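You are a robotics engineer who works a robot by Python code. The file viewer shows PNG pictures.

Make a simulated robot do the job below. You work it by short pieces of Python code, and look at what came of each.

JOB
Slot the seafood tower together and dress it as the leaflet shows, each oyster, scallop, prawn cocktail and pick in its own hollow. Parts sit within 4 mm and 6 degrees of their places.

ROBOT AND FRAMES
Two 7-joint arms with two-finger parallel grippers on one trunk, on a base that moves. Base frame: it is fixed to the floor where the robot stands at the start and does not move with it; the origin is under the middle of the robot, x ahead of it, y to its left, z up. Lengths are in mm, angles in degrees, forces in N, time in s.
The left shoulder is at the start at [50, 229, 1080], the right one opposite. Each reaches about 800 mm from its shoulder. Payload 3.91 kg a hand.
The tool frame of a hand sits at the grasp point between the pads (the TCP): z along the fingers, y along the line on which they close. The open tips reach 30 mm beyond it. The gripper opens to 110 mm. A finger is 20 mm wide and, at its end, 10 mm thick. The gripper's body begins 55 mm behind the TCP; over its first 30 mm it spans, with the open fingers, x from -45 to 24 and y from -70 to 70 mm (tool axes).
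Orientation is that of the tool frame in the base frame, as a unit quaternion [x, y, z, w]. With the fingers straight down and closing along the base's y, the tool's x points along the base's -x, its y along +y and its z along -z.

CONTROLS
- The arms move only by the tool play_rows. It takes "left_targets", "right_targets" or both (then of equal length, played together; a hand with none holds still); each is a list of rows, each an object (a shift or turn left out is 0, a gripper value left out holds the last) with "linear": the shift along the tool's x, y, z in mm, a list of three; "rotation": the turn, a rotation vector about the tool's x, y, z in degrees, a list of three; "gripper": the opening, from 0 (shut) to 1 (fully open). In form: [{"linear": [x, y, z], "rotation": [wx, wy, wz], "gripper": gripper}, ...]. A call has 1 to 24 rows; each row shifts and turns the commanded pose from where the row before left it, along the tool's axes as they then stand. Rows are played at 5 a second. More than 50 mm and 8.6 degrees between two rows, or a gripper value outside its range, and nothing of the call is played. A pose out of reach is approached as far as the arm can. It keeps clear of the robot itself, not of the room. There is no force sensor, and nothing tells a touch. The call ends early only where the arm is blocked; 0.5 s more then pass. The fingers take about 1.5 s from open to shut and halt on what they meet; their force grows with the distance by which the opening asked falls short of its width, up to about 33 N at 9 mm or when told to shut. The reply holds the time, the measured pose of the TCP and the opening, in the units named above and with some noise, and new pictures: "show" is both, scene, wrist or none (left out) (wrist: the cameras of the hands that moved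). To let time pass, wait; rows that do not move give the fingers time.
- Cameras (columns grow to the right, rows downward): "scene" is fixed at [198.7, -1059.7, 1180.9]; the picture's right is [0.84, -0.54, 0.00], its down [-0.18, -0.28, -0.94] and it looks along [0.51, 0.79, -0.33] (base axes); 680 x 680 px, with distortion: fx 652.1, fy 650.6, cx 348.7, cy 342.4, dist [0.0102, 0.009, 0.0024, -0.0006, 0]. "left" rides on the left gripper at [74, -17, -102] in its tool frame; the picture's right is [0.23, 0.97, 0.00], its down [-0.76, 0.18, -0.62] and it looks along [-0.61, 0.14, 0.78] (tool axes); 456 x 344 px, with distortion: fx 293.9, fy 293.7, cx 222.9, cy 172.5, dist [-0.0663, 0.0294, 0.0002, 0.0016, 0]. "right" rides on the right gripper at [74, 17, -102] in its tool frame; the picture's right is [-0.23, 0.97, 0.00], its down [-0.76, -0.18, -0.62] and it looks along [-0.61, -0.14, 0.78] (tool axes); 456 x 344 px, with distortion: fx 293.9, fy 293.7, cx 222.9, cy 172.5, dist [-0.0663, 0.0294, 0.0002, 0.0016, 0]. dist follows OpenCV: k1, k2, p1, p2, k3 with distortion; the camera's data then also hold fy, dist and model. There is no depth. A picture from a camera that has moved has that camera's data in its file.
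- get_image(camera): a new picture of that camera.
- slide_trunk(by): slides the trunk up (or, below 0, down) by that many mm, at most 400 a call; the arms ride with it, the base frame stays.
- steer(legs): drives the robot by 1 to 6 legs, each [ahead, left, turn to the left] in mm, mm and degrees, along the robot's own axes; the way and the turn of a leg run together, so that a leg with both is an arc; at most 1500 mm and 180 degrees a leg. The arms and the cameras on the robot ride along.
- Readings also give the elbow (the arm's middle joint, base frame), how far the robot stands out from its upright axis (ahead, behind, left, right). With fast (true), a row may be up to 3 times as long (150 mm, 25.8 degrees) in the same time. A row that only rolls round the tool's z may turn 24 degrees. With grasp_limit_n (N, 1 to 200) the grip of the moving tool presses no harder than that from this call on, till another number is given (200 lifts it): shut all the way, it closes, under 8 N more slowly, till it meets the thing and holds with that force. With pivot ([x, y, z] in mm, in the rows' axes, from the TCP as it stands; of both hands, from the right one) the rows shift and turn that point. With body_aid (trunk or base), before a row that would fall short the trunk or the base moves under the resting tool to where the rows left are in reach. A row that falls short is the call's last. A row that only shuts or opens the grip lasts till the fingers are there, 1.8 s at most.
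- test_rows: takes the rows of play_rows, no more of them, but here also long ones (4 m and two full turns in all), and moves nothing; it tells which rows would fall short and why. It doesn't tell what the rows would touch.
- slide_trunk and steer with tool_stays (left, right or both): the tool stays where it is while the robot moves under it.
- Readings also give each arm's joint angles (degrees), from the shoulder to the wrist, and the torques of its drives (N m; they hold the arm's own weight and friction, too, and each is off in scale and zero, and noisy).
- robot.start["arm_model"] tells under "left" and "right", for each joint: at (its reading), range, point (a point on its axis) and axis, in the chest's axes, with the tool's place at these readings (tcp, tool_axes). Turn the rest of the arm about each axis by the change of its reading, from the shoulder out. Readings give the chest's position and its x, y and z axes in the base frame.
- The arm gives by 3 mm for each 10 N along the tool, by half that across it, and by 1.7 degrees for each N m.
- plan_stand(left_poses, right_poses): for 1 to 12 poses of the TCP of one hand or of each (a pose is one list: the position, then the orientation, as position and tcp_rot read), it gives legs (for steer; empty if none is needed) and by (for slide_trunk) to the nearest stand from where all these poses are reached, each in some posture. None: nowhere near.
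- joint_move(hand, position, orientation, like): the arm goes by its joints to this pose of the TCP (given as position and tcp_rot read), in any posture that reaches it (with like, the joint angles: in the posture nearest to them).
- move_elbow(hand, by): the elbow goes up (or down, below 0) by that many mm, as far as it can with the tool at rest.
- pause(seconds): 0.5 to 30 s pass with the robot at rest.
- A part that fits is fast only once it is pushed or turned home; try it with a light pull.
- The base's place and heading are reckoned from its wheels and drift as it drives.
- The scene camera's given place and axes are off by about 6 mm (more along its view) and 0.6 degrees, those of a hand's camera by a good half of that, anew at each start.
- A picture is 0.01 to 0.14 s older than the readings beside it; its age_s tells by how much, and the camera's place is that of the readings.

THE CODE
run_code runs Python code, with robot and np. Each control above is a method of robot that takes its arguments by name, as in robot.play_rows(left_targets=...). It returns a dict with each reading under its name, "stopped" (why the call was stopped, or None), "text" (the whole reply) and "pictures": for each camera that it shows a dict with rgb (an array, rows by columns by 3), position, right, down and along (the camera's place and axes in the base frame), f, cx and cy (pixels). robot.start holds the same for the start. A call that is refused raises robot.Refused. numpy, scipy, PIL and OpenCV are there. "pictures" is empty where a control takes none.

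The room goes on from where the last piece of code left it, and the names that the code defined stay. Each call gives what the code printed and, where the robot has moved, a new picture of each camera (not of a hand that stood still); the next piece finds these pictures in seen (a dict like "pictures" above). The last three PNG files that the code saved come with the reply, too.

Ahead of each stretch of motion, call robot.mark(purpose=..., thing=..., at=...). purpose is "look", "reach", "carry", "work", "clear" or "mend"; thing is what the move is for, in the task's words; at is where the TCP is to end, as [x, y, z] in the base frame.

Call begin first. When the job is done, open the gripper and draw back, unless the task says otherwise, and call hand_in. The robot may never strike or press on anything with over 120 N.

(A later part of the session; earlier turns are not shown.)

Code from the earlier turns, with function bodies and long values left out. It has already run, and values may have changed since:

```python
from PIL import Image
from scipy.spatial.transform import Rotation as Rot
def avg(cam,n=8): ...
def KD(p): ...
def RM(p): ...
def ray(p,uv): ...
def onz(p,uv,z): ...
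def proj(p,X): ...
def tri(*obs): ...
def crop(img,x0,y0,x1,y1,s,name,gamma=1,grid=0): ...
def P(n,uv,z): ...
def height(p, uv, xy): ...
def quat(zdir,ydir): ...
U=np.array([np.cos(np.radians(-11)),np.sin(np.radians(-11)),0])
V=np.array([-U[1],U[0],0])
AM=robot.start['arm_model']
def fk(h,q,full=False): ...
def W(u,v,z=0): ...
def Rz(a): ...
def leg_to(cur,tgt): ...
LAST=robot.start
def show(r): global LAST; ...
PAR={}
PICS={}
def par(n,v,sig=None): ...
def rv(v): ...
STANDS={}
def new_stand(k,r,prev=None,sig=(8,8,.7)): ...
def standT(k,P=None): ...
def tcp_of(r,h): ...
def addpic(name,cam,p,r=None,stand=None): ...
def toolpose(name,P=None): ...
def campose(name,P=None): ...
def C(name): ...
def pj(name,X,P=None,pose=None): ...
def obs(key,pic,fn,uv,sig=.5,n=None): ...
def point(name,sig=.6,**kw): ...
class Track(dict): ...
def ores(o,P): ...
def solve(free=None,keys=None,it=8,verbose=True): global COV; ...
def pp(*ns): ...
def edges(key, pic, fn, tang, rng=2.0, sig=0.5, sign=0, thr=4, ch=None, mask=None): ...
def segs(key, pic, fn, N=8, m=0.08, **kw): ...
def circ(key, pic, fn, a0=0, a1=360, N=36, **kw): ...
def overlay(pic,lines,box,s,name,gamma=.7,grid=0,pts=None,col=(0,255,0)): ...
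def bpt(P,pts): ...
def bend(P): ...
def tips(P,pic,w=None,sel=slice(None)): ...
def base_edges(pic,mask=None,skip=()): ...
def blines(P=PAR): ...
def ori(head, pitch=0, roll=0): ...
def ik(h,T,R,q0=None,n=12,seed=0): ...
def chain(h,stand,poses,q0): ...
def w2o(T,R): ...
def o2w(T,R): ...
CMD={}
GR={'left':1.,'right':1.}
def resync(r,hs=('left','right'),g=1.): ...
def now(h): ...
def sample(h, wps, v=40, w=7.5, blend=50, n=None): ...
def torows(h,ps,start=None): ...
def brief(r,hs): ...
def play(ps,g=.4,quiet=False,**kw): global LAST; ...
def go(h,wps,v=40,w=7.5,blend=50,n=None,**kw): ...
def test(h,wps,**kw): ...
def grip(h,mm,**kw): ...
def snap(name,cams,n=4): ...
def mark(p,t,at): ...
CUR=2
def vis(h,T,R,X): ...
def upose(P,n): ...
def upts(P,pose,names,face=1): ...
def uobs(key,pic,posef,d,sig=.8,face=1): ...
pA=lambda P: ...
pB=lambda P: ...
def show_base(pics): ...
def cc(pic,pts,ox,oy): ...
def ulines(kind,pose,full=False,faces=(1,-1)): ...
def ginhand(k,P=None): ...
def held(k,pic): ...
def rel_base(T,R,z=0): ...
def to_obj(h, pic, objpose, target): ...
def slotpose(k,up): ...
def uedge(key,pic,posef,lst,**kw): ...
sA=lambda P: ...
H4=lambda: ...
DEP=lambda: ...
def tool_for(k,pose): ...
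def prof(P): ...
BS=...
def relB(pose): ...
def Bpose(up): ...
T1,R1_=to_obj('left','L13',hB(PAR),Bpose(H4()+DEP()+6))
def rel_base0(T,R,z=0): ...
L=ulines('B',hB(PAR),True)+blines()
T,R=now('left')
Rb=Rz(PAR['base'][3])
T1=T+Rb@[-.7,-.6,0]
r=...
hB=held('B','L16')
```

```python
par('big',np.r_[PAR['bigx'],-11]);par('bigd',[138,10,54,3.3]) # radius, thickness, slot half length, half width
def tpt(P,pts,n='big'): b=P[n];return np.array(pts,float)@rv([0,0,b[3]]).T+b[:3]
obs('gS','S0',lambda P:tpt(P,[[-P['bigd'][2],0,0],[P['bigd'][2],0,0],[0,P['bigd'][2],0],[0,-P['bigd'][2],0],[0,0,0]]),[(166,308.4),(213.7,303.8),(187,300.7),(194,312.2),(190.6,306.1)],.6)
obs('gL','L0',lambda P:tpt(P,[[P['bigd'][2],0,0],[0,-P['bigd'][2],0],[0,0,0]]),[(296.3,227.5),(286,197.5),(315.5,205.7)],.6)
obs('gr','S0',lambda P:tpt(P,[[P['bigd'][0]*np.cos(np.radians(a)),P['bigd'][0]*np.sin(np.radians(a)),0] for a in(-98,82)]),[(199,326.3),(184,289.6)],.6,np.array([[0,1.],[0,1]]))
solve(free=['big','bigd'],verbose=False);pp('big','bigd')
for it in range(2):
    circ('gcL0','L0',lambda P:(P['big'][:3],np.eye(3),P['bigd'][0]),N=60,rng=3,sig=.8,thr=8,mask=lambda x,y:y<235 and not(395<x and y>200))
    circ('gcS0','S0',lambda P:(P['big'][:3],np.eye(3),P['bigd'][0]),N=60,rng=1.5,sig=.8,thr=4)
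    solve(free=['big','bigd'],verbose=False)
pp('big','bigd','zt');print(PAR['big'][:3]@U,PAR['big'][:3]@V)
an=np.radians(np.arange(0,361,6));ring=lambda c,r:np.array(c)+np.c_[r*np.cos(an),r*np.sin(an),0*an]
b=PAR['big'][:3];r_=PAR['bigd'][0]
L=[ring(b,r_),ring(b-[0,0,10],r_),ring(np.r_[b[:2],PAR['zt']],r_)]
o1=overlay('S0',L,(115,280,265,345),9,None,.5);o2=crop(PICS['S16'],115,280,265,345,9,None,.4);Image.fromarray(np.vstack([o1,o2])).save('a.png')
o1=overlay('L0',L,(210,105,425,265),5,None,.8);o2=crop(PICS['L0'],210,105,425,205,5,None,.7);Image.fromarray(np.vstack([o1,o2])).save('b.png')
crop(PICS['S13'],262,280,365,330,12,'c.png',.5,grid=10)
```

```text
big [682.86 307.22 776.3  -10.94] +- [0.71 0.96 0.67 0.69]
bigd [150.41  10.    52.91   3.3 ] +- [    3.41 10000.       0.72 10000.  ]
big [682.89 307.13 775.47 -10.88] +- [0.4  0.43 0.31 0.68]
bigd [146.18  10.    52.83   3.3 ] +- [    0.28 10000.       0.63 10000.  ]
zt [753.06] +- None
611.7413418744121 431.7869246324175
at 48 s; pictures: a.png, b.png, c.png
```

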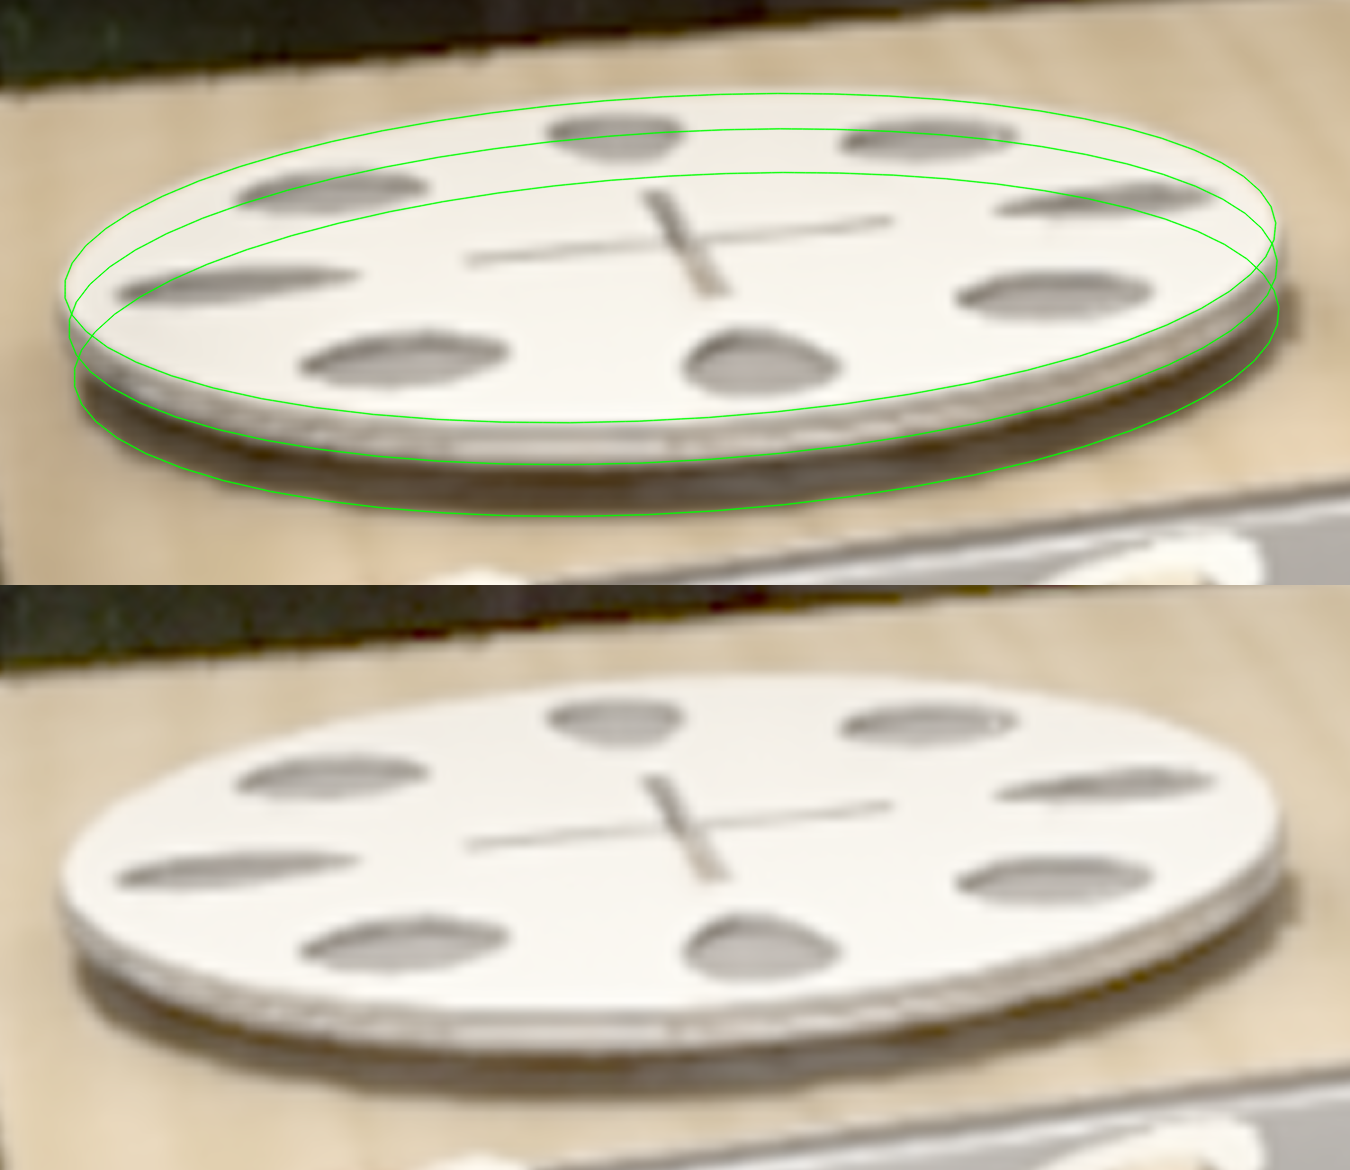

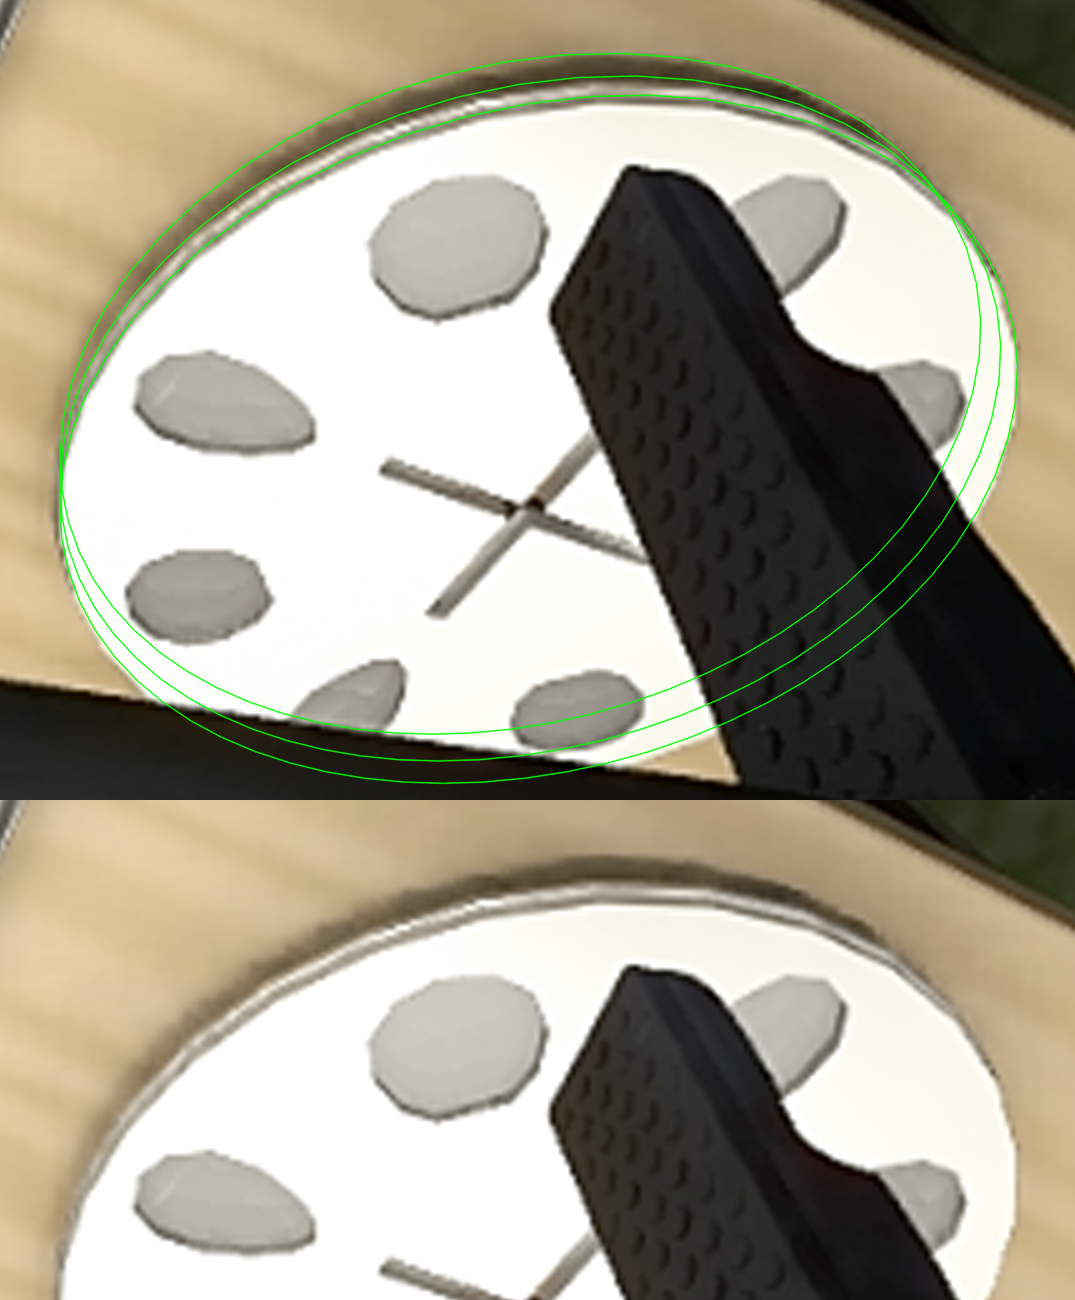

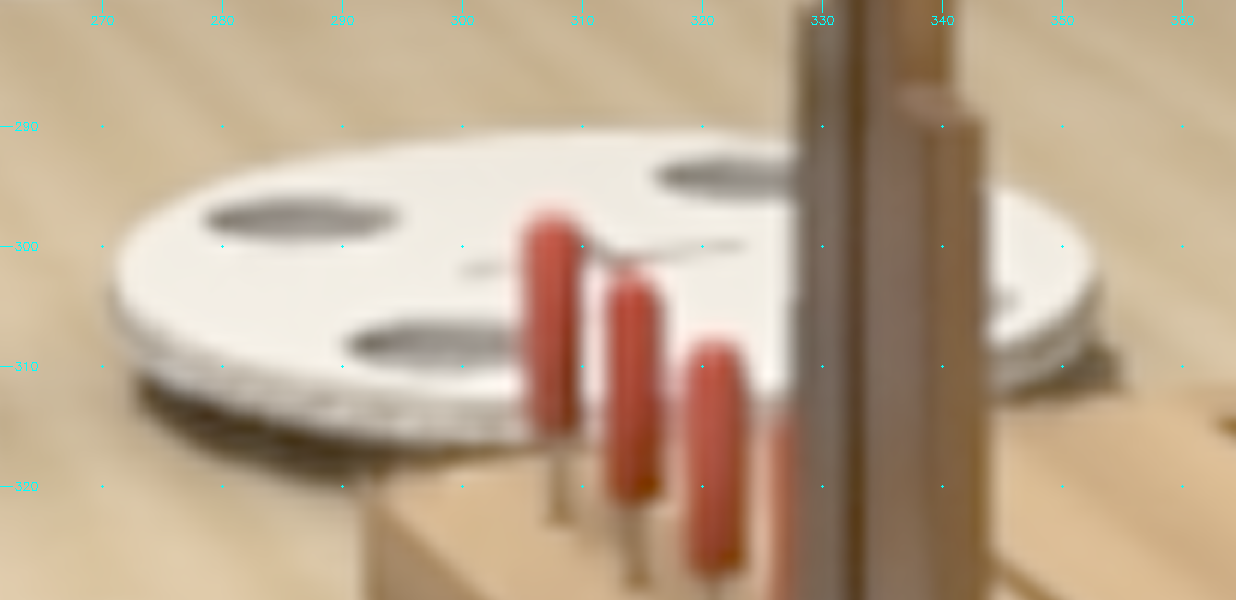

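```python
def intool(pic,uv,x=9.6):
    T,R=toolpose(pic);c=C(pic);o=R.T@(c['position']-T);d=ray(c,uv)@R;t=(x-o[0])/d[:,0];return o+d*t[:,None]
print(intool('L0',[(335,137.5),(345,139),(351,143),(360,157),(368,170),(376,176),(385,180),(402,208),(415,225),(431,247),(407,266)]))
print(intool('L12',[(218,112),(203,109),(197,111),(193,120),(190,138),(181.5,141),(174,185),(168,210),(166,220),(158,222)]))
def hor(head,pitch=0,up=1,roll=0):
    z=Rz(head)@rv([0,pitch,0])@[1,0,0];y=Rz(head)@rv([0,pitch,0])@[0,0,up];R=np.c_[np.cross(y,z),y,z];return R@rv([0,0,roll])
cb=PAR['big'][:3];tw=PAR['base'][:3]
for su,sz in((60,1120),):
  for up in(1,-1):
    s=W(su,-188);stand=(s[0],s[1],-42.7,sz);print('---',su,up)
    Rp=hor(11.5,0,up);Rq=hor(-38.6,0,up);Tp=cb-Rp[:,2]*121+[0,0,-5];Tq=np.r_[tw[:2],817]-Rq[:,2]*121
    sol=ik('left',Rz(42.7)@(Tp-[s[0],s[1],sz]),Rz(42.7)@Rp,n=10)
    for e,m,q in sol[:4]: print(round(e,1),round(m),np.round(q))
    chain('left',stand,[(Tp-Rp[:,2]*100,Rp),(Tp,Rp),(Tp+[0,0,150],Rp),(W(540,0,1060),hor(-14,0,up)),(Tq+[0,0,240],Rq),(Tq+[0,0,120],Rq),(Tq,Rq)],sol[0][2])
```

```text
[[  9.6   55.33  25.37]
 [  9.6   61.05  26.09]
 [  9.6   63.3   23.24]
 [  9.6   63.47  11.45]
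 [  9.6   63.42   1.72]
 [  9.6   65.79  -1.76]
 [  9.6   69.38  -3.46]
 [  9.6   68.64 -20.25]
 [  9.6   69.55 -28.61]
 [  9.6   70.22 -38.2 ]
 [  9.6   55.68 -47.54]]
[[  9.6   -3.67  25.95]
 [  9.6  -10.73  25.84]
 [  9.6  -13.31  22.68]
 [  9.6  -14.4   13.8 ]
 [  9.6  -14.38  -0.66]
 [  9.6  -17.34  -3.85]
 [  9.6  -16.87 -29.01]
 [  9.6  -17.16 -39.82]
 [  9.6  -17.16 -43.58]
 [  9.6  -19.15 -44.72]]
--- 60 1
0.1 24 [  14.   12.  123.   80. -105.   67.   -8.]
0.0 24 [-42.  12.  58.  80.  14.  23. -63.]
0.0 15 [131. 100. 132.  80. -42. -93.  98.]
0.0 11 [-24.   5.  79.  80. 131. -29. 161.]
[466. 263. 770.] err 0.0 [ 10.   2. 130.  91. -98.  76.  -5.] elbow [263. -72. 813.]
[564. 283. 770.] err 0.0 [  14.   12.  122.   80. -105.   67.   -8.] elbow [313. -43. 826.]
[564. 283. 920.] err 0.0 [  17.   15.  117.  106. -119.   73.   21.] elbow [337. -40. 835.]
[ 530. -103. 1060.] err 82.4 [  18.  -22.   65.  143. -137.   62.   38.] elbow [ 220. -201.  842.]
[ 471. -420. 1057.] err 79.2 [  -1.  -22.    2.  135. -163.   41.   55.] elbow [ 147. -156.  832.]
[ 471. -420.  937.] err 39.0 [ -14.  -22.   -2.  123. -163.   18.   52.] elbow [ 100. -114.  836.]
[ 471. -420.  817.] err 0.0 [ -16.  -22.   -2.  106. -163.   -1.   51.] elbow [  94. -107.  838.]
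--- 60 -1
0.0 22 [ 16.  13. 125.  80.  72. -70.  -8.]
0.0 21 [136.  99. 125.  80. -41. -94. -81.]
0.0 20 [-46.  15.  53.  80.  31.  25. 105.]
0.0 19 [-15.  82. -89.  80. -35. -96. -77.]
[466. 263. 770.] err 0.0 [ 12.   4. 133.  91.  79. -79.  -5.] elbow [278. -72. 816.]
[564. 283. 770.] err 0.0 [ 16.  13. 125.  80.  72. -70.  -8.] elbow [325. -45. 830.]
[564. 283. 920.] err 0.0 [ 19.  17. 118. 106.  59. -76.  19.] elbow [352. -44. 842.]
[ 530. -103. 1060.] err 82.5 [ 18. -22.  65. 143.  43. -62.  38.] elbow [ 219. -201.  842.]
[ 471. -420. 1057.] err 0.0 [  4. -22. -16. 135. -27. -51.  87.] elbow [ 161. -176.  836.]
[ 471. -420.  937.] err 0.0 [-10. -12. -15. 124. -37. -28. 109.] elbow [143. -90. 819.]
[ 471. -420.  817.] err 0.0 [-12.  -2. -17. 106. -84. -21. 167.] elbow [169. -43. 813.]
at 48 s; pictures: none, as the robot has not moved
```

```python
ZC={}
for h in AM:
    P_,RR,pts,axs=fk(h,np.zeros(7),1);print(h,np.round(pts).tolist(),np.round(axs,2).tolist(),np.round(P_),np.round(RR,2).tolist());ZC[h]=(P_,RR,pts,np.round(axs))
def dec3(R,a):
    # R=rot(a0,q0)rot(a1,q1)rot(a2,q2); returns both solutions in degrees
    import warnings
    nm=''.join('XYZ'[int(np.argmax(np.abs(x)))] for x in a);sg=np.array([x.sum() for x in a])
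    with warnings.catch_warnings():
        warnings.simplefilter('ignore');e=Rot.from_matrix(R).as_euler(nm,degrees=True)
    e2=e+[180,0,180];e2[...,1]=(-e[...,1] if nm[0]==nm[2] else 180-e[...,1])
    return [((x*sg+180)%360)-180 for x in(e,e2)]
SW=np.arange(-180,180,5.)
def aik(h,T,R):
    # all swivels; returns list of (q[72,7],margin[72],elbow[72,3]) for 4 branches; chest frame
    P_,RR,pts,axs=ZC[h];S=pts[1];Wp=T-R[:,2]*190;d=Wp-S;D=np.linalg.norm(d);l1,l2=310.6,300.7
    if D>l1+l2-.5 or D<228: return []
    n=d/D;a=(l1*l1-l2*l2+D*D)/(2*D);rr=np.sqrt(l1*l1-a*a);dn=np.array([0,0,-1.]);dn=dn-n*(dn@n);dn/=np.linalg.norm(dn)+1e-9;sd=np.cross(n,dn)*(1 if h=='left' else -1)
    s=np.radians(SW)[:,None];E=S+a*n+rr*(np.cos(s)*dn+np.sin(s)*sd)
    u1=(E-S)/l1;u2=(Wp-E)/l2;ax=np.cross(u1,u2);q4=np.degrees(np.arctan2(np.linalg.norm(ax,axis=1),(u1*u2).sum(1)));ax/=np.linalg.norm(ax,axis=1,keepdims=True)
    u0=np.round((pts[3]-pts[1])/l1);B0=np.c_[u0,axs[3],np.cross(u0,axs[3])]
    R3=np.stack([u1,ax,np.cross(u1,ax)],2)@B0.T;R4=R3@rv(axs[3]*q4[0]);Rw=R4.transpose(0,2,1)@R@RR.T
    lo,hi=np.array(AM[h]['range']).T;out=[]
    for qa in dec3(R3,axs[:3]):
        for qb in dec3(Rw,axs[4:]):
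            q=np.c_[qa,q4,qb];out.append((q,np.minimum(q-lo,hi-q).min(1),E))
    return out
def cf(stand,T,R): x,y,hd,z=stand;return Rz(-hd)@(np.array(T,float)-[x,y,z]),Rz(-hd)@R
def ranges(h,stand,poses,mmin=6):
    for nm,T,R in poses:
        t,r=cf(stand,T,R);s=[]
        for b,(q,m,E) in enumerate(aik(h,t,r)):
            ok=(m>mmin)&(SW>=-10)&(SW<=150)
            if ok.any(): i=np.argmax(np.where(ok,m,-99));s.append('b%d sw%d..%d best %d %s'%(b,SW[ok].min(),SW[ok].max(),m[i],np.round(q[i]).astype(int).tolist()))
        print(nm,np.round(t-r[:,2]*190).astype(int),' | '.join(s))
ranges('left',(158,-221.5,-42.7,1269),[('now',*now('left'))])
def trayposes(up):
    Rp=hor(-11,0,up);Rq=hor(-16.1,0,up);Tp=cb-Rp[:,2]*121+[0,0,-5];Tq=np.r_[tw[:2],817]-Rq[:,2]*121
    return [('pre',Tp-Rp[:,2]*80,Rp),('pick',Tp,Rp),('lift',Tp+[0,0,150],Rp),('mid',W(560,0,1060),Rp),('top',Tq+[0,0,240],Rq),('seat',Tq,Rq)]
for su,sv,hd,sz in((60,-188,-42.7,1120),(60,-150,-25,1080),(40,-150,-11,1080)):
  for up in(1,-1):
    s=W(su,sv);print('---',su,sv,hd,sz,up);ranges('left',(s[0],s[1],hd,sz),trayposes(up))
```

```text
left [[50.0, 165.0, 0.0], [50.0, 229.0, 0.0], [50.0, 229.0, -93.0], [70.0, 229.0, -310.0], [50.0, 229.0, -406.0], [50.0, 229.0, -610.0], [50.0, 229.0, -665.0]] [[0.0, -1.0, 0.0], [1.0, 0.0, 0.0], [0.0, 0.0, 1.0], [0.0, -1.0, 0.0], [-0.0, -0.0, 1.0], [0.0, -1.0, -0.0], [0.0, -0.0, 1.0]] [  50.  229. -800.] [[-1.0, -0.0, -0.0], [-0.0, 1.0, 0.0], [0.0, 0.0, -1.0]]
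right [[50.0, -165.0, 0.0], [50.0, -229.0, 0.0], [50.0, -229.0, -93.0], [70.0, -229.0, -310.0], [50.0, -229.0, -406.0], [50.0, -229.0, -610.0], [50.0, -229.0, -665.0]] [[0.0, -1.0, 0.0], [-1.0, 0.0, 0.0], [-0.0, -0.0, -1.0], [-0.0, -1.0, 0.0], [-0.0, -0.0, -1.0], [-0.0, -1.0, 0.0], [0.0, -0.0, -1.0]] [  50. -229. -800.] [[-1.0, 0.0, 0.0], [0.0, 1.0, -0.0], [-0.0, -0.0, -1.0]]
now [435  50 -93] b0 sw50..140 best 38 [88, 18, -105, 89, 78, -76, -79] | b1 sw50..140 best 38 [88, 18, -105, 89, -102, 76, 101]
--- 60 -188 -42.7 1120 1
pre [-189  612 -350] b0 sw-10..125 best 17 [-38, 22, 82, 42, 143, -73, 155] | b1 sw-10..125 best 35 [-30, 22, 98, 42, -57, 78, -20]
pick [-121  654 -350] b0 sw-10..150 best 17 [-32, 29, 77, 39, 143, -66, 154] | b1 sw-10..150 best 37 [-17, 30, 108, 39, -78, 77, -18]
lift [-121  654 -200] b1 sw-10..75 best 40 [-25, 26, 104, 70, -76, 69, 11] | b2 sw125..140 best 9 [87, 136, -137, 70, -120, -60, 125] | b3 sw125..140 best 9 [87, 136, -137, 70, 60, 60, -55]
mid [165 323 -60] 
top [324   9 -63] b0 sw0..150 best 21 [35, -2, -49, 109, -59, -92, -40] | b1 sw0..150 best 21 [35, -2, -49, 109, 121, 92, 140]
seat [ 324    9 -303] b0 sw-10..75 best 29 [22, 6, -62, 81, -68, -85, 3] | b1 sw60..75 best 9 [47, 11, -97, 81, 144, 106, -161]
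--- 60 -188 -42.7 1120 -1
pre [-189  612 -350] b0 sw-10..125 best 35 [-30, 22, 98, 42, 123, -78, -20] | b1 sw-10..125 best 22 [-43, 23, 71, 42, -21, 70, 150]
pick [-121  654 -350] b0 sw-10..150 best 37 [-17, 30, 108, 39, 102, -77, -18] | b1 sw-10..150 best 25 [-41, 32, 58, 39, -10, 63, 146]
lift [-121  654 -200] b0 sw-10..65 best 40 [-25, 26, 104, 70, 105, -69, 11] | b1 sw75..75 best 6 [-59, 26, 73, 70, -15, 46, 165] | b2 sw125..140 best 9 [87, 136, -137, 70, -120, -60, -55] | b3 sw125..140 best 9 [87, 136, -137, 70, 60, 60, 125]
mid [165 323 -60] 
top [324   9 -63] b0 sw0..150 best 21 [35, -2, -49, 109, -59, -92, 140] | b1 sw0..150 best 21 [35, -2, -49, 109, 121, 92, -40]
seat [ 324    9 -303] b0 sw60..75 best 9 [47, 11, -97, 81, -36, -106, -161] | b1 sw-10..75 best 29 [22, 6, -62, 81, 112, 85, 3]
--- 60 -150 -25 1080 1
pre [  15  603 -310] b0 sw50..105 best 12 [-37, 22, 57, 74, 147, -50, 160] | b1 sw-10..105 best 40 [-25, 17, 69, 74, -55, 58, -9]
pick [  93  623 -310] b0 sw45..150 best 17 [-47, 50, 24, 69, -147, -43, 121] | b1 sw-10..150 best 46 [-18, 24, 61, 69, -57, 51, -10]
lift [  93  623 -160] b0 sw-10..50 best 18 [-9, 25, 77, 91, 91, -61, -153] | b1 sw-10..80 best 49 [-16, 27, 73, 91, -81, 54, 26] | b2 sw95..150 best 33 [40, 113, -104, 91, -91, -61, 107] | b3 sw70..150 best 33 [40, 113, -104, 91, 89, 61, -73]
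mid [265 221 -20] 
top [ 320 -127  -23] b0 sw45..125 best 11 [74, -12, -80, 86, -19, -103, -12] | b1 sw45..125 best 9 [67, -13, -74, 86, 152, 100, 162]
seat [ 320 -127 -263] b0 sw20..95 best 11 [45, -12, -89, 64, -45, -88, 9] | b1 sw70..80 best 9 [56, -13, -104, 64, 153, 95, -162]
--- 60 -150 -25 1080 -1
pre [  15  603 -310] b0 sw-10..105 best 39 [-23, 16, 73, 74, 120, -61, -7] | b1 sw50..105 best 21 [-45, 28, 48, 74, -13, 46, 148]
pick [  93  623 -310] b0 sw-10..150 best 45 [-15, 22, 64, 69, 118, -53, -8] | b1 sw45..150 best 28 [-37, 38, 38, 69, -3, 39, 142]
lift [  93  623 -160] b0 sw-10..70 best 49 [-16, 27, 73, 91, 99, -54, 26] | b1 sw-10..80 best 18 [-9, 25, 77, 91, -89, 61, -153] | b2 sw70..150 best 33 [40, 113, -104, 91, -91, -61, -73] | b3 sw80..150 best 33 [40, 113, -104, 91, 89, 61, 107]
mid [265 221 -20] 
top [ 320 -127  -23] b0 sw45..125 best 9 [67, -13, -74, 86, -28, -100, 162] | b1 sw45..125 best 9 [67, -13, -74, 86, 152, 100, -18]
seat [ 320 -127 -263] b0 sw70..95 best 9 [56, -13, -104, 64, -27, -95, -162] | b1 sw20..80 best 11 [45, -12, -89, 64, 135, 88, 9]
--- 40 -150 -11 1080 1
pre [ 181  582 -310] b0 sw50..150 best 51 [-15, 81, -45, 74, -102, -61, 100] | b1 sw-10..150 best 51 [-15, 81, -45, 74, 78, 61, -80]
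pick [ 261  582 -310] b0 sw40..150 best 61 [23, 75, -75, 65, -101, -54, 103] | b1 sw-10..150 best 63 [0, 71, -40, 65, 64, 46, -74]
lift [ 261  582 -160] b0 sw-10..100 best 20 [2, 30, 47, 88, 90, -48, -151] | b1 sw-10..100 best 56 [-6, 38, 41, 88, -79, 38, 27] | b2 sw110..150 best 50 [30, 97, -70, 88, -98, -41, 103] | b3 sw110..150 best 50 [30, 97, -70, 88, 82, 41, -77]
mid [330 150 -20] b0 sw-10..135 best 20 [28, 1, -19, 123, -18, -63, -71]
top [ 300 -201  -23] 
seat [ 300 -201 -263] 
--- 40 -150 -11 1080 -1
pre [ 181  582 -310] b0 sw-10..150 best 51 [-15, 81, -45, 74, -102, -61, -80] | b1 sw50..150 best 51 [-15, 81, -45, 74, 78, 61, 100]
pick [ 261  582 -310] b0 sw-10..150 best 61 [23, 75, -75, 65, -101, -54, -77] | b1 sw40..150 best 63 [0, 71, -40, 65, 64, 46, 106]
lift [ 261  582 -160] b0 sw-10..100 best 56 [-6, 38, 41, 88, 101, -38, 27] | b1 sw-10..100 best 28 [-37, 66, 28, 88, 21, 18, 139] | b2 sw110..150 best 50 [30, 97, -70, 88, -98, -41, -77] | b3 sw110..150 best 50 [30, 97, -70, 88, 82, 41, 103]
mid [330 150 -20] b0 sw-10..135 best 20 [28, 1, -19, 123, -18, -63, 109]
top [ 300 -201  -23] 
seat [ 300 -201 -263]
at 48 s; pictures: none, as the robot has not moved
```

```python
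for up in(1,-1):
    tp=trayposes(up)
    for su,sv,hd,sz in((20,-20,-11,1100),(0,80,-11,1100)):
        s=W(su,sv);print('--- pick',su,sv,hd,sz,up);ranges('left',(s[0],s[1],hd,sz),tp[:3]+[('high',tp[1][1]+[0,0,290],tp[1][2])])
    for su,sv,hd,sz in((0,-400,-26,1100),(-20,-520,-16,1100),(0,-330,-40,1100)):
        s=W(su,sv);print('--- place',su,sv,hd,sz,up);ranges('left',(s[0],s[1],hd,sz),tp[4:])
```

```text
--- pick 20 -20 -11 1100 1
pre [ 201  452 -330] b0 sw35..150 best 52 [-10, 73, -47, 92, -92, -56, 73] | b1 sw-10..150 best 52 [-10, 73, -47, 92, 88, 56, -107]
pick [ 281  452 -330] b0 sw30..145 best 61 [0, 62, -39, 82, -100, -40, 74] | b1 sw-10..145 best 61 [0, 62, -39, 82, 80, 40, -106]
lift [ 281  452 -180] b0 sw-10..115 best 37 [-8, 25, 29, 106, 73, -26, -132] | b1 sw-10..115 best 37 [-1, 15, 36, 106, -110, 38, 40] | b2 sw120..150 best 19 [-47, 102, 0, 106, -65, -52, 70] | b3 sw120..150 best 19 [-47, 102, 0, 106, 115, 52, -110]
high [281 452 -40] b0 sw-10..85 best 27 [25, 12, 45, 116, 48, -71, -124] | b1 sw-10..70 best 27 [25, 12, 45, 116, -132, 71, 56] | b2 sw80..150 best 27 [110, 101, -115, 116, -18, -16, 13] | b3 sw95..150 best 27 [30, 105, -48, 116, 133, 26, -126]
--- pick 0 80 -11 1100 1
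pre [ 221  352 -330] b0 sw15..145 best 43 [35, 67, -99, 101, -72, -70, 55] | b1 sw-10..145 best 43 [35, 67, -99, 101, 108, 70, -125]
pick [ 301  352 -330] b0 sw15..140 best 53 [-8, 36, -14, 90, -109, -19, 54] | b1 sw-10..140 best 51 [-9, 29, -6, 90, 52, 13, -114]
lift [ 301  352 -180] b0 sw-10..120 best 29 [37, 77, -70, 114, -50, -46, 34] | b1 sw-10..120 best 29 [55, 77, -91, 114, 130, 50, -142]
high [301 352 -40] b0 sw-10..95 best 18 [11, 30, 15, 125, 27, -49, -82] | b1 sw-10..35 best 14 [19, 9, 25, 125, -150, 60, 74] | b2 sw100..150 best 18 [-43, 96, 31, 125, -18, -41, 19] | b3 sw110..150 best 14 [-25, 131, -7, 125, 150, 56, -117]
--- place 0 -400 -26 1100 1
top [315 136 -43] b0 sw-10..135 best 19 [21, -3, -21, 125, -34, -63, -67] | b1 sw-10..55 best 18 [21, -3, -21, 125, 146, 63, 113]
seat [ 315  136 -283] b0 sw-10..125 best 45 [11, 23, -46, 99, -66, -56, 1] | b1 sw70..110 best 18 [60, 32, -112, 99, 145, 91, -150]
--- place -20 -520 -16 1100 1
top [344 200 -43] b0 sw-10..125 best 22 [51, 47, -53, 122, -11, -64, -20] | b2 sw125..125 best 7 [-57, 140, 40, 122, -4, -72, 37]
seat [ 344  200 -283] b0 sw-10..125 best 47 [12, 30, -41, 96, -64, -38, 6] | b1 sw-5..125 best 27 [60, 41, -109, 96, 136, 72, -145]
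--- place 0 -330 -40 1100 1
top [307 147 -43] b0 sw-10..130 best 17 [19, -6, -17, 127, -47, -65, -66] | b1 sw-10..65 best 17 [19, -6, -17, 127, 133, 65, 114]
seat [ 307  147 -283] b0 sw-10..110 best 43 [6, 22, -40, 100, -69, -65, -1] | b1 sw70..100 best 15 [50, 36, -100, 100, 143, 99, -156]
--- pick 20 -20 -11 1100 -1
pre [ 201  452 -330] b0 sw-10..150 best 52 [-10, 73, -47, 92, -92, -56, -107] | b1 sw35..150 best 52 [-10, 73, -47, 92, 88, 56, 73]
pick [ 281  452 -330] b0 sw-10..145 best 61 [0, 62, -39, 82, -100, -40, -106] | b1 sw30..145 best 61 [0, 62, -39, 82, 80, 40, 74]
lift [ 281  452 -180] b0 sw-10..115 best 37 [-1, 15, 36, 106, 70, -38, 40] | b1 sw-10..115 best 37 [-8, 25, 29, 106, -107, 26, -132] | b2 sw120..150 best 19 [-47, 102, 0, 106, -65, -52, -110] | b3 sw120..150 best 19 [-47, 102, 0, 106, 115, 52, 70]
high [281 452 -40] b0 sw-10..80 best 27 [25, 12, 45, 116, 48, -71, 56] | b1 sw-10..70 best 27 [25, 12, 45, 116, -132, 71, -124] | b2 sw80..150 best 27 [65, 101, -77, 116, -37, -20, -143] | b3 sw95..150 best 27 [30, 105, -48, 116, 133, 26, 54]
--- pick 0 80 -11 1100 -1
pre [ 221  352 -330] b0 sw-10..145 best 43 [35, 67, -99, 101, -72, -70, -125] | b1 sw15..145 best 43 [35, 67, -99, 101, 108, 70, 55]
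pick [ 301  352 -330] b0 sw-10..140 best 48 [44, 60, -99, 90, -67, -61, -124] | b1 sw15..140 best 53 [-8, 32, -10, 90, 63, 16, 58]
lift [ 301  352 -180] b0 sw-10..120 best 29 [55, 77, -91, 114, -50, -50, -142] | b1 sw-10..120 best 29 [37, 77, -70, 114, 130, 46, 34]
high [301 352 -40] b0 sw-10..75 best 18 [11, 30, 15, 125, 27, -49, 98] | b1 sw-10..35 best 14 [19, 9, 25, 125, -150, 60, -106] | b2 sw100..150 best 18 [-26, 105, 10, 125, -23, -44, -148] | b3 sw110..150 best 14 [-25, 131, -7, 125, 150, 56, 63]
--- place 0 -400 -26 1100 -1
top [315 136 -43] b0 sw-10..135 best 19 [21, -3, -21, 125, -34, -63, 113] | b1 sw-10..55 best 18 [21, -3, -21, 125, 146, 63, -67]
seat [ 315  136 -283] b0 sw70..125 best 22 [60, 32, -112, 99, -35, -91, -150] | b1 sw-10..110 best 45 [11, 23, -46, 99, 114, 56, 1]
--- place -20 -520 -16 1100 -1
top [344 200 -43] b0 sw-10..125 best 22 [23, 2, -8, 122, -8, -55, 99] | b2 sw125..125 best 7 [-57, 140, 40, 122, -4, -72, -143]
seat [ 344  200 -283] b0 sw-10..125 best 30 [64, 40, -115, 96, -42, -75, -142] | b1 sw-5..125 best 47 [12, 30, -41, 96, 116, 38, 6]
--- place 0 -330 -40 1100 -1
top [307 147 -43] b0 sw-10..130 best 17 [19, -6, -17, 127, -47, -65, 114] | b1 sw-10..65 best 17 [19, -6, -17, 127, 133, 65, -66]
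seat [ 307  147 -283] b0 sw70..110 best 15 [50, 36, -100, 100, -37, -99, -156] | b1 sw-10..100 best 43 [6, 22, -40, 100, 111, 65, -1]
at 48 s; pictures: none, as the robot has not moved
```

```python
def release(h,lift,mm,n=3):
    T,R=CMD[h];g0=GR[h]
    return [(T+[0,0,lift],R,g0)]+[(T+[0,0,lift],R,mm/110*(i+1)/n) for i in range(n)]
T,R=now('left')
mark('clear','second upright',T+[0,0,130])
play({'left':release('left',5.5,32)},g=0,quiet=True)
T,R=now('left')
go('left',[(T-R[:,2]*70,R,.4),(T+[0,0,170]-U*50,ori(-196,-25),.4)],v=[25,40],g=1)
snap('17',['left','scene'])
Rp=hor(-11,0,1)
mark('reach','large tray',cb-Rp[:,2]*121+[0,0,-5])
def drive(u,v,hd):
    global CUR
    cur=LAST['robot x, y, heading'];cur=[LAST['chest position'][0],LAST['chest position'][1],np.degrees(np.arctan2(LAST['chest axes'][0][1],LAST['chest axes'][0][0]))]
    t,R=w2o(W(u,v),Rz(hd));r=robot.steer(legs=[leg_to(cur,[t[0],t[1],np.degrees(np.arctan2(R[1,0],R[0,0]))])]);show(r);resync(r)
    k=max(STANDS)+1;new_stand(k,r,CUR,sig=(5,5,.5));CUR=k;return r
drive(10,40,-11)
r=robot.slide_trunk(by=-160);show(r);resync(r)
snap('18',['left','scene','right'])
```

```text
t 51.1 stopped None
left world [ 494.58 -479.26 1167.2 ] meas-cmd [ 0.65 -0.41  2.43] [-0.13 -0.05  0.21] w 43.7 
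  q [115.5, 16.2, -102.8, 110.2, 89.1, -88.5, -61.9] elbow [598.4, -221.6, 1396.6] 
  tq [12.8, 0.69, 4.59, -2.16, -0.33, 0.0, -0.12] chest [158.6, -222.1, 1273.4]
L17 cam-tcp [ 2.05 -1.17 -0.24] [ 0.05 -0.04  0.1 ]
stopped None
time 53.7
left_position [437.0, -8.6, 1167.7]
left_tcp_rot [0.968, 0.126, 0.215, -0.027]
left_gripper_width 43.7
left_joint angles [115.4, 16.1, -102.9, 110.2, 89.0, -88.5, -61.8]
left_joint torques [12.65, 0.81, 5.15, -2.69, -0.25, 0.14, -0.14]
left_elbow [393.9, 264.7, 1397.9]
right_position [320.0, -245.4, 1264.7]
right_tcp_rot [0.101, 0.995, 0.0, 0.0]
right_gripper_width 109.9
right_joint angles [101.3, 52.2, -66.5, 116.1, -67.8, 115.2, -109.5]
right_joint torques [11.85, -2.46, 6.1, -0.53, -0.02, 0.01, -0.07]
right_elbow [167.3, -468.1, 1322.7]
trunk travel left (down, up) [-492.0, 11.0]
robot x, y, heading [16.7, 41.2, -11.8]
stands out [456.0, 295.0, 352.0, 531.0]
chest position [14.8, 38.0, 1271.9]
stopped None
time 56.3
left_position [436.3, -8.0, 1006.3]
left_tcp_rot [0.968, 0.126, 0.215, -0.027]
left_gripper_width 43.7
left_joint angles [115.3, 16.1, -102.9, 110.2, 88.9, -88.5, -61.8]
left_joint torques [12.01, 0.1, 4.96, -2.9, -0.39, 0.29, -0.07]
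left_elbow [393.3, 266.4, 1240.0]
right_position [320.3, -244.7, 1104.2]
right_tcp_rot [0.101, 0.995, 0.0, 0.0]
right_gripper_width 109.9
right_joint angles [101.2, 52.2, -66.5, 116.3, -67.9, 115.1, -109.6]
right_joint torques [11.33, -2.08, 5.67, -0.27, -0.13, -0.08, -0.07]
right_elbow [164.6, -463.0, 1161.0]
trunk travel left (down, up) [-332.0, 171.0]
robot x, y, heading [16.6, 41.3, -11.8]
stands out [456.0, 295.0, 353.0, 531.0]
chest position [14.8, 39.1, 1113.7]
L18 cam-tcp [ 1.38 -0.3  -0.79] [0.02 0.01 0.  ]
R18 cam-tcp [-0.27  0.03  0.9 ] [ 0.04 -0.11 -0.15]
at 56 s; pictures: scene, right, left
```

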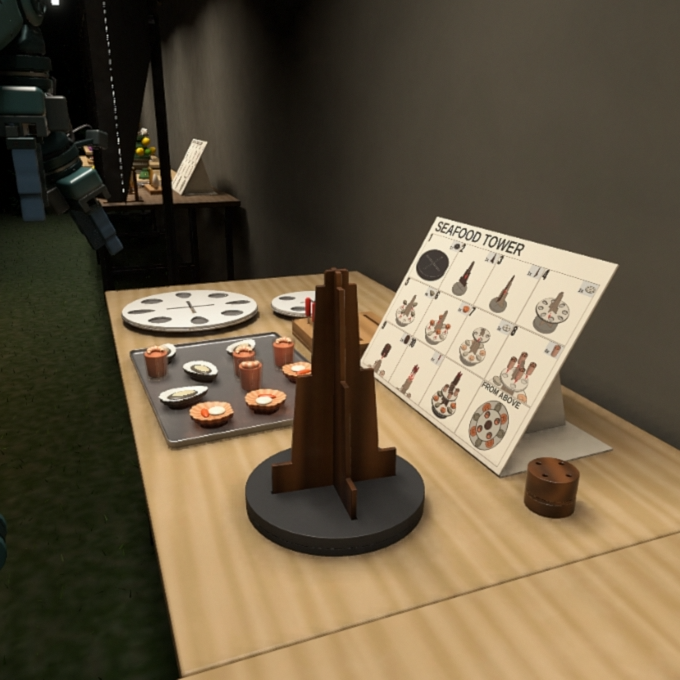

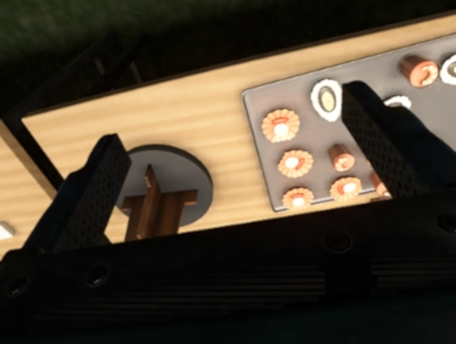

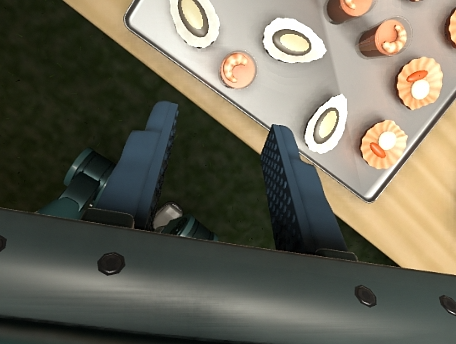

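```python
Rv=ori(169,-55)@rv([0,0,25]);Tv=W(500,400,1000)
Rp=hor(-11,0,1);Tpre=W(395,432,785)
print(np.round(vis('left',Tv,Rv,ring(cb,146)[::10])).tolist(),vis('left',Tv,Rv,cb))
Rv=ori(169,-55)@rv([0,0,-25])
print(np.round(vis('left',Tv,Rv,ring(cb,146)[::10])).tolist(),vis('left',Tv,Rv,cb))
print(Rot.from_matrix(ori(169,-90).T@Rp).as_rotvec(degrees=True))
for Rv in(ori(169,-55),ori(169,-55)@rv([0,0,25]),ori(169,-55)@rv([0,0,-25])):
    test('left',[(Tv,Rv),(W(390,432,850),Rp),(Tpre,Rp),(W(491,432,770),Rp),(W(491,432,1050),Rp)])
```

```text
[[187.0, 50.0], [116.0, 124.0], [139.0, 225.0], [256.0, 251.0], [338.0, 154.0], [290.0, 57.0], [187.0, 50.0]] [[217.36 137.42]]
[[170.0, 7.0], [45.0, -4.0], [-13.0, 116.0], [99.0, 225.0], [217.0, 192.0], [238.0, 94.0], [170.0, 7.0]] [[137.89 101.9 ]]
[  0.   0. -90.]
34 rows: every row is in reach
38 rows: every row is in reach
32 rows: every row is in reach
at 56 s; pictures: scene
```

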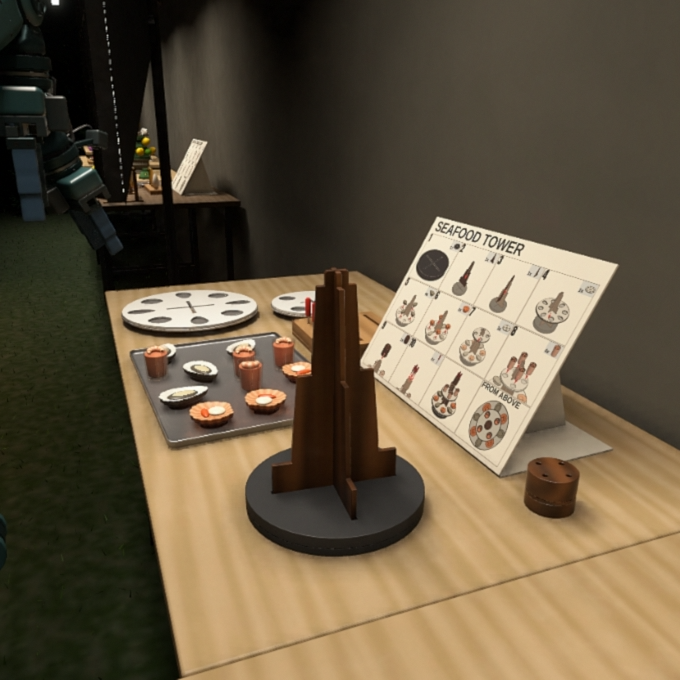

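```python
Rv=ori(169,-50)@rv([0,0,-15])
for Tv in(W(470,470,1000),W(480,450,1000)):
    print(np.round(vis('left',Tv,Rv,ring(cb,146)[::10])).tolist(),vis('left',Tv,Rv,cb))
Tv=W(475,470,1000)
test('left',[(Tv,Rv),(W(390,432,850),Rp),(Tpre,Rp),(W(491,432,770),Rp),(W(491,432,1050),Rp)])
go('left',[(Tv,Rv)],v=42)
snap('19',['left'])
b=PAR['big'][:3]
def tlines(pose,dim,th=10):
    T,R=pose;r,_,l,w=dim
    return [np.array(x)@R.T+T for x in([[-l,-w,0],[l,-w,0],[l,w,0],[-l,w,0],[-l,-w,0]],[[-w,-l,0],[w,-l,0],[w,l,0],[-w,l,0],[-w,-l,0]],ring([0,0,0],r),ring([0,0,-th],r))]
bigpose=lambda P:(P['big'][:3],rv([0,0,P['big'][3]]))
overlay('L19',tlines(bigpose(PAR),PAR['bigd']),(60,0,400,250),4,'a.png',1,grid=20)
```

```text
[[233.0, 5.0], [130.0, 18.0], [104.0, 133.0], [203.0, 215.0], [297.0, 175.0], [305.0, 79.0], [233.0, 5.0]] [[219.   101.06]]
[[218.0, 3.0], [110.0, 17.0], [82.0, 133.0], [185.0, 218.0], [284.0, 176.0], [292.0, 78.0], [218.0, 3.0]] [[202.43 100.96]]
34 rows: left hand would fall short: row 9 (row 9: joint 3 at its end (1 is at the shoulder); short by 6.0 mm and 3.0 degrees; another posture of the arm reaches the last pose; with body_aid the robot looks for a place from which the rows are in reach)
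t 59.1 stopped None
left world [560.02 369.08 998.5 ] meas-cmd [ 4.06 -1.66 -1.5 ] [ 0.15 -0.14  0.38] w 43.7 
  q [114.6, 95.3, -111.8, 119.5, 63.6, -49.3, -130.7] elbow [164.3, 557.7, 1103.5] 
  tq [6.04, -5.24, 5.69, -0.07, -0.31, 0.91, -0.1] chest [14.6, 39.3, 1112.8]
L19 cam-tcp [ 0.94 -2.05  0.14] [-0.   -0.04  0.07]
at 59 s; pictures: scene, left, a.png
```

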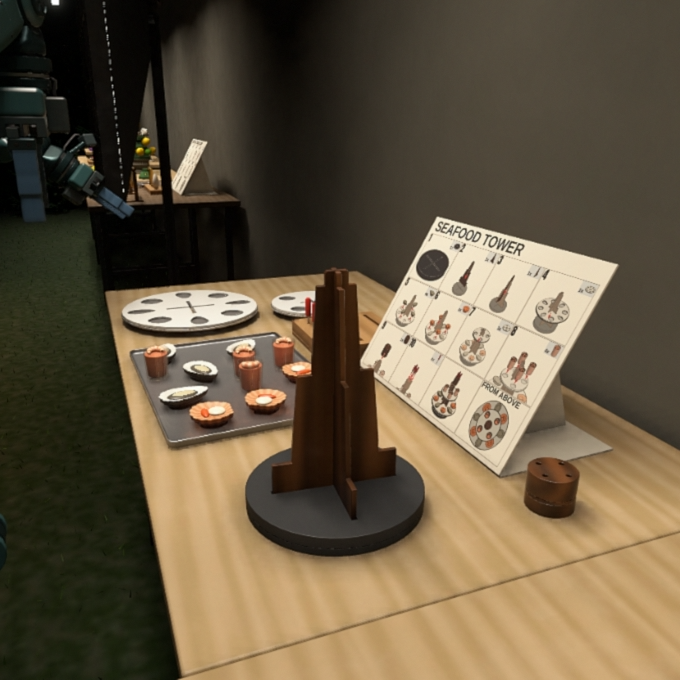

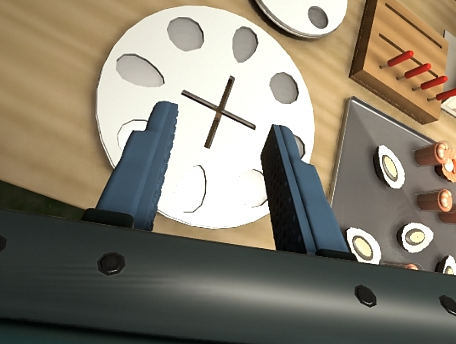

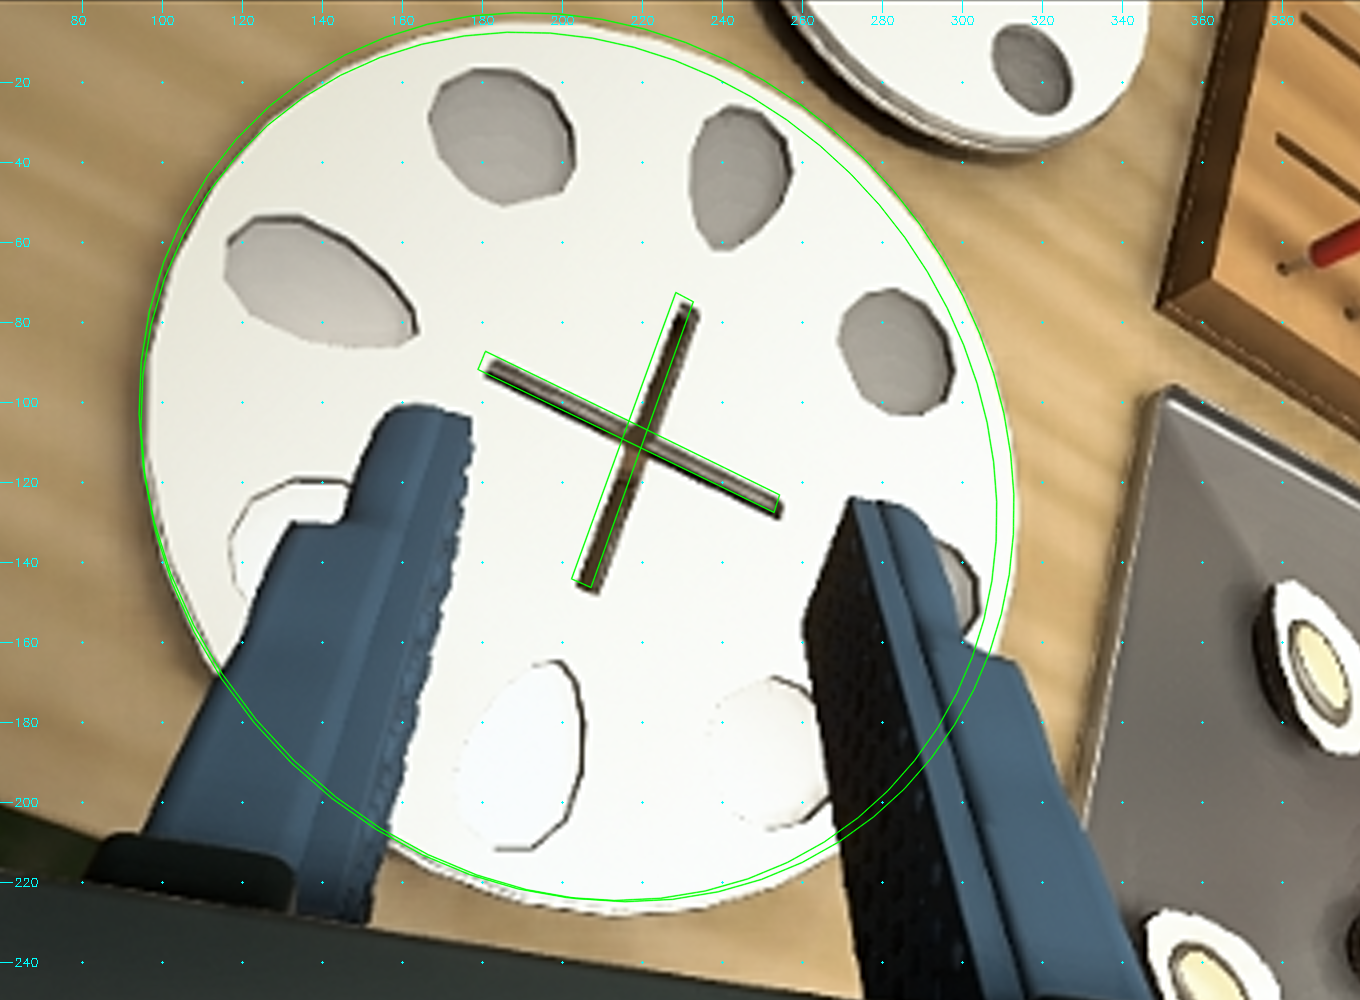

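```python
def tends(P,pose,dim):
    T,R=pose;l=dim[2];return np.array([[-l,0,0],[l,0,0],[0,l,0],[0,-l,0]])@R.T+T
obs('g19','L19',lambda P:tends(P,bigpose(P),P['bigd']),[(206.3,147),(232,76.3),(181.3,91),(254.5,127)],.6)
point('rk2',L19=(362.7,68.7),sig=1);point('tc3',L19=(351.5,96),sig=2)
point('oy1',L18=(192,15),sig=1.5);point('oy2',L18=(294,42.5),sig=1);point('oy3',L18=(325,126),R18=(328,101),sig=1);point('sc1',L18=(387.5,141),R18=(282,129.5),sig=1);point('sc2',L18=(421,88.5),R18=(292,162),sig=1)
point('tc1',L18=(371,201),R18=(243,93),sig=2)
solve(verbose=1.5)
def slot_edges(key,pic,posef,dimn,rng=1.5,arms=range(4),**kw):
    for k in arms:
        for s in(1,-1):
            def f(P,k=k,s=s):
                T,R=posef(P);l,w=P[dimn][2:4];return np.array([[7,s*w,0],[l,s*w,0]])@rv([0,0,90*k]).T@R.T+T
            segs('%s%d%d'%(key,k,s),pic,f,N=5,rng=rng,sig=.5,thr=5,sign=0,**kw)
for it in range(2):
    slot_edges('g19s','L19',bigpose,'bigd',rng=1.2)
    circ('gcL19','L19',lambda P:(P['big'][:3],np.eye(3),P['bigd'][0]),N=60,rng=2,sig=.8,thr=8,mask=lambda x,y:y<150 or (165<x<262))
    solve(verbose=1.5)
pp('st3','big','bigd','zt','he_left','tip','p_L19');print(PAR['big'][:3]@U,PAR['big'][:3]@V)
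c=C('L19');print('table edge',onz(c,[(60,200),(82,209)],PAR['zt'][0])@U, onz(C('L18'),[(78,0),(420,265)],PAR['zt'][0])@U)
overlay('L19',tlines(bigpose(PAR),PAR['bigd']),(60,0,400,250),4,'a.png',1,grid=20)
Rp=hor(PAR['big'][3],0,1)
test('left',[(W(400,432,860),Rp),(W(395,432,785),Rp),(W(491,432,770),Rp),(W(491,432,1050),Rp)])
```

```text
rms px: {}
rms px: {}
rms px: {}
st3 [ 0.56 -0.8   0.29] +- [1.03 1.77 0.15]
big [683.28 307.9  774.49 -11.13] +- [1.07 0.9  1.14 0.25]
bigd [146.74  10.    52.84   3.86] +- [    0.34 10000.       0.37     0.11]
zt [751.93] +- [1.26]
he_left [-2.95  1.3   3.76  0.12 -0.06  0.15] +- [0.44 0.32 1.05 0.06 0.07 0.09]
tip [25.54 55.4   9.59] +- [1.01 0.25 0.19]
p_L19 [-0.12  0.02 -0.21  0.   -0.04 -0.01] +- [0.58 0.57 0.52 0.09 0.09 0.1 ]
611.9780535875389 432.61643806865396
table edge [442.68 441.32] [454.01 461.24]
24 rows: every row is in reach
at 59 s; pictures: scene, a.png
```

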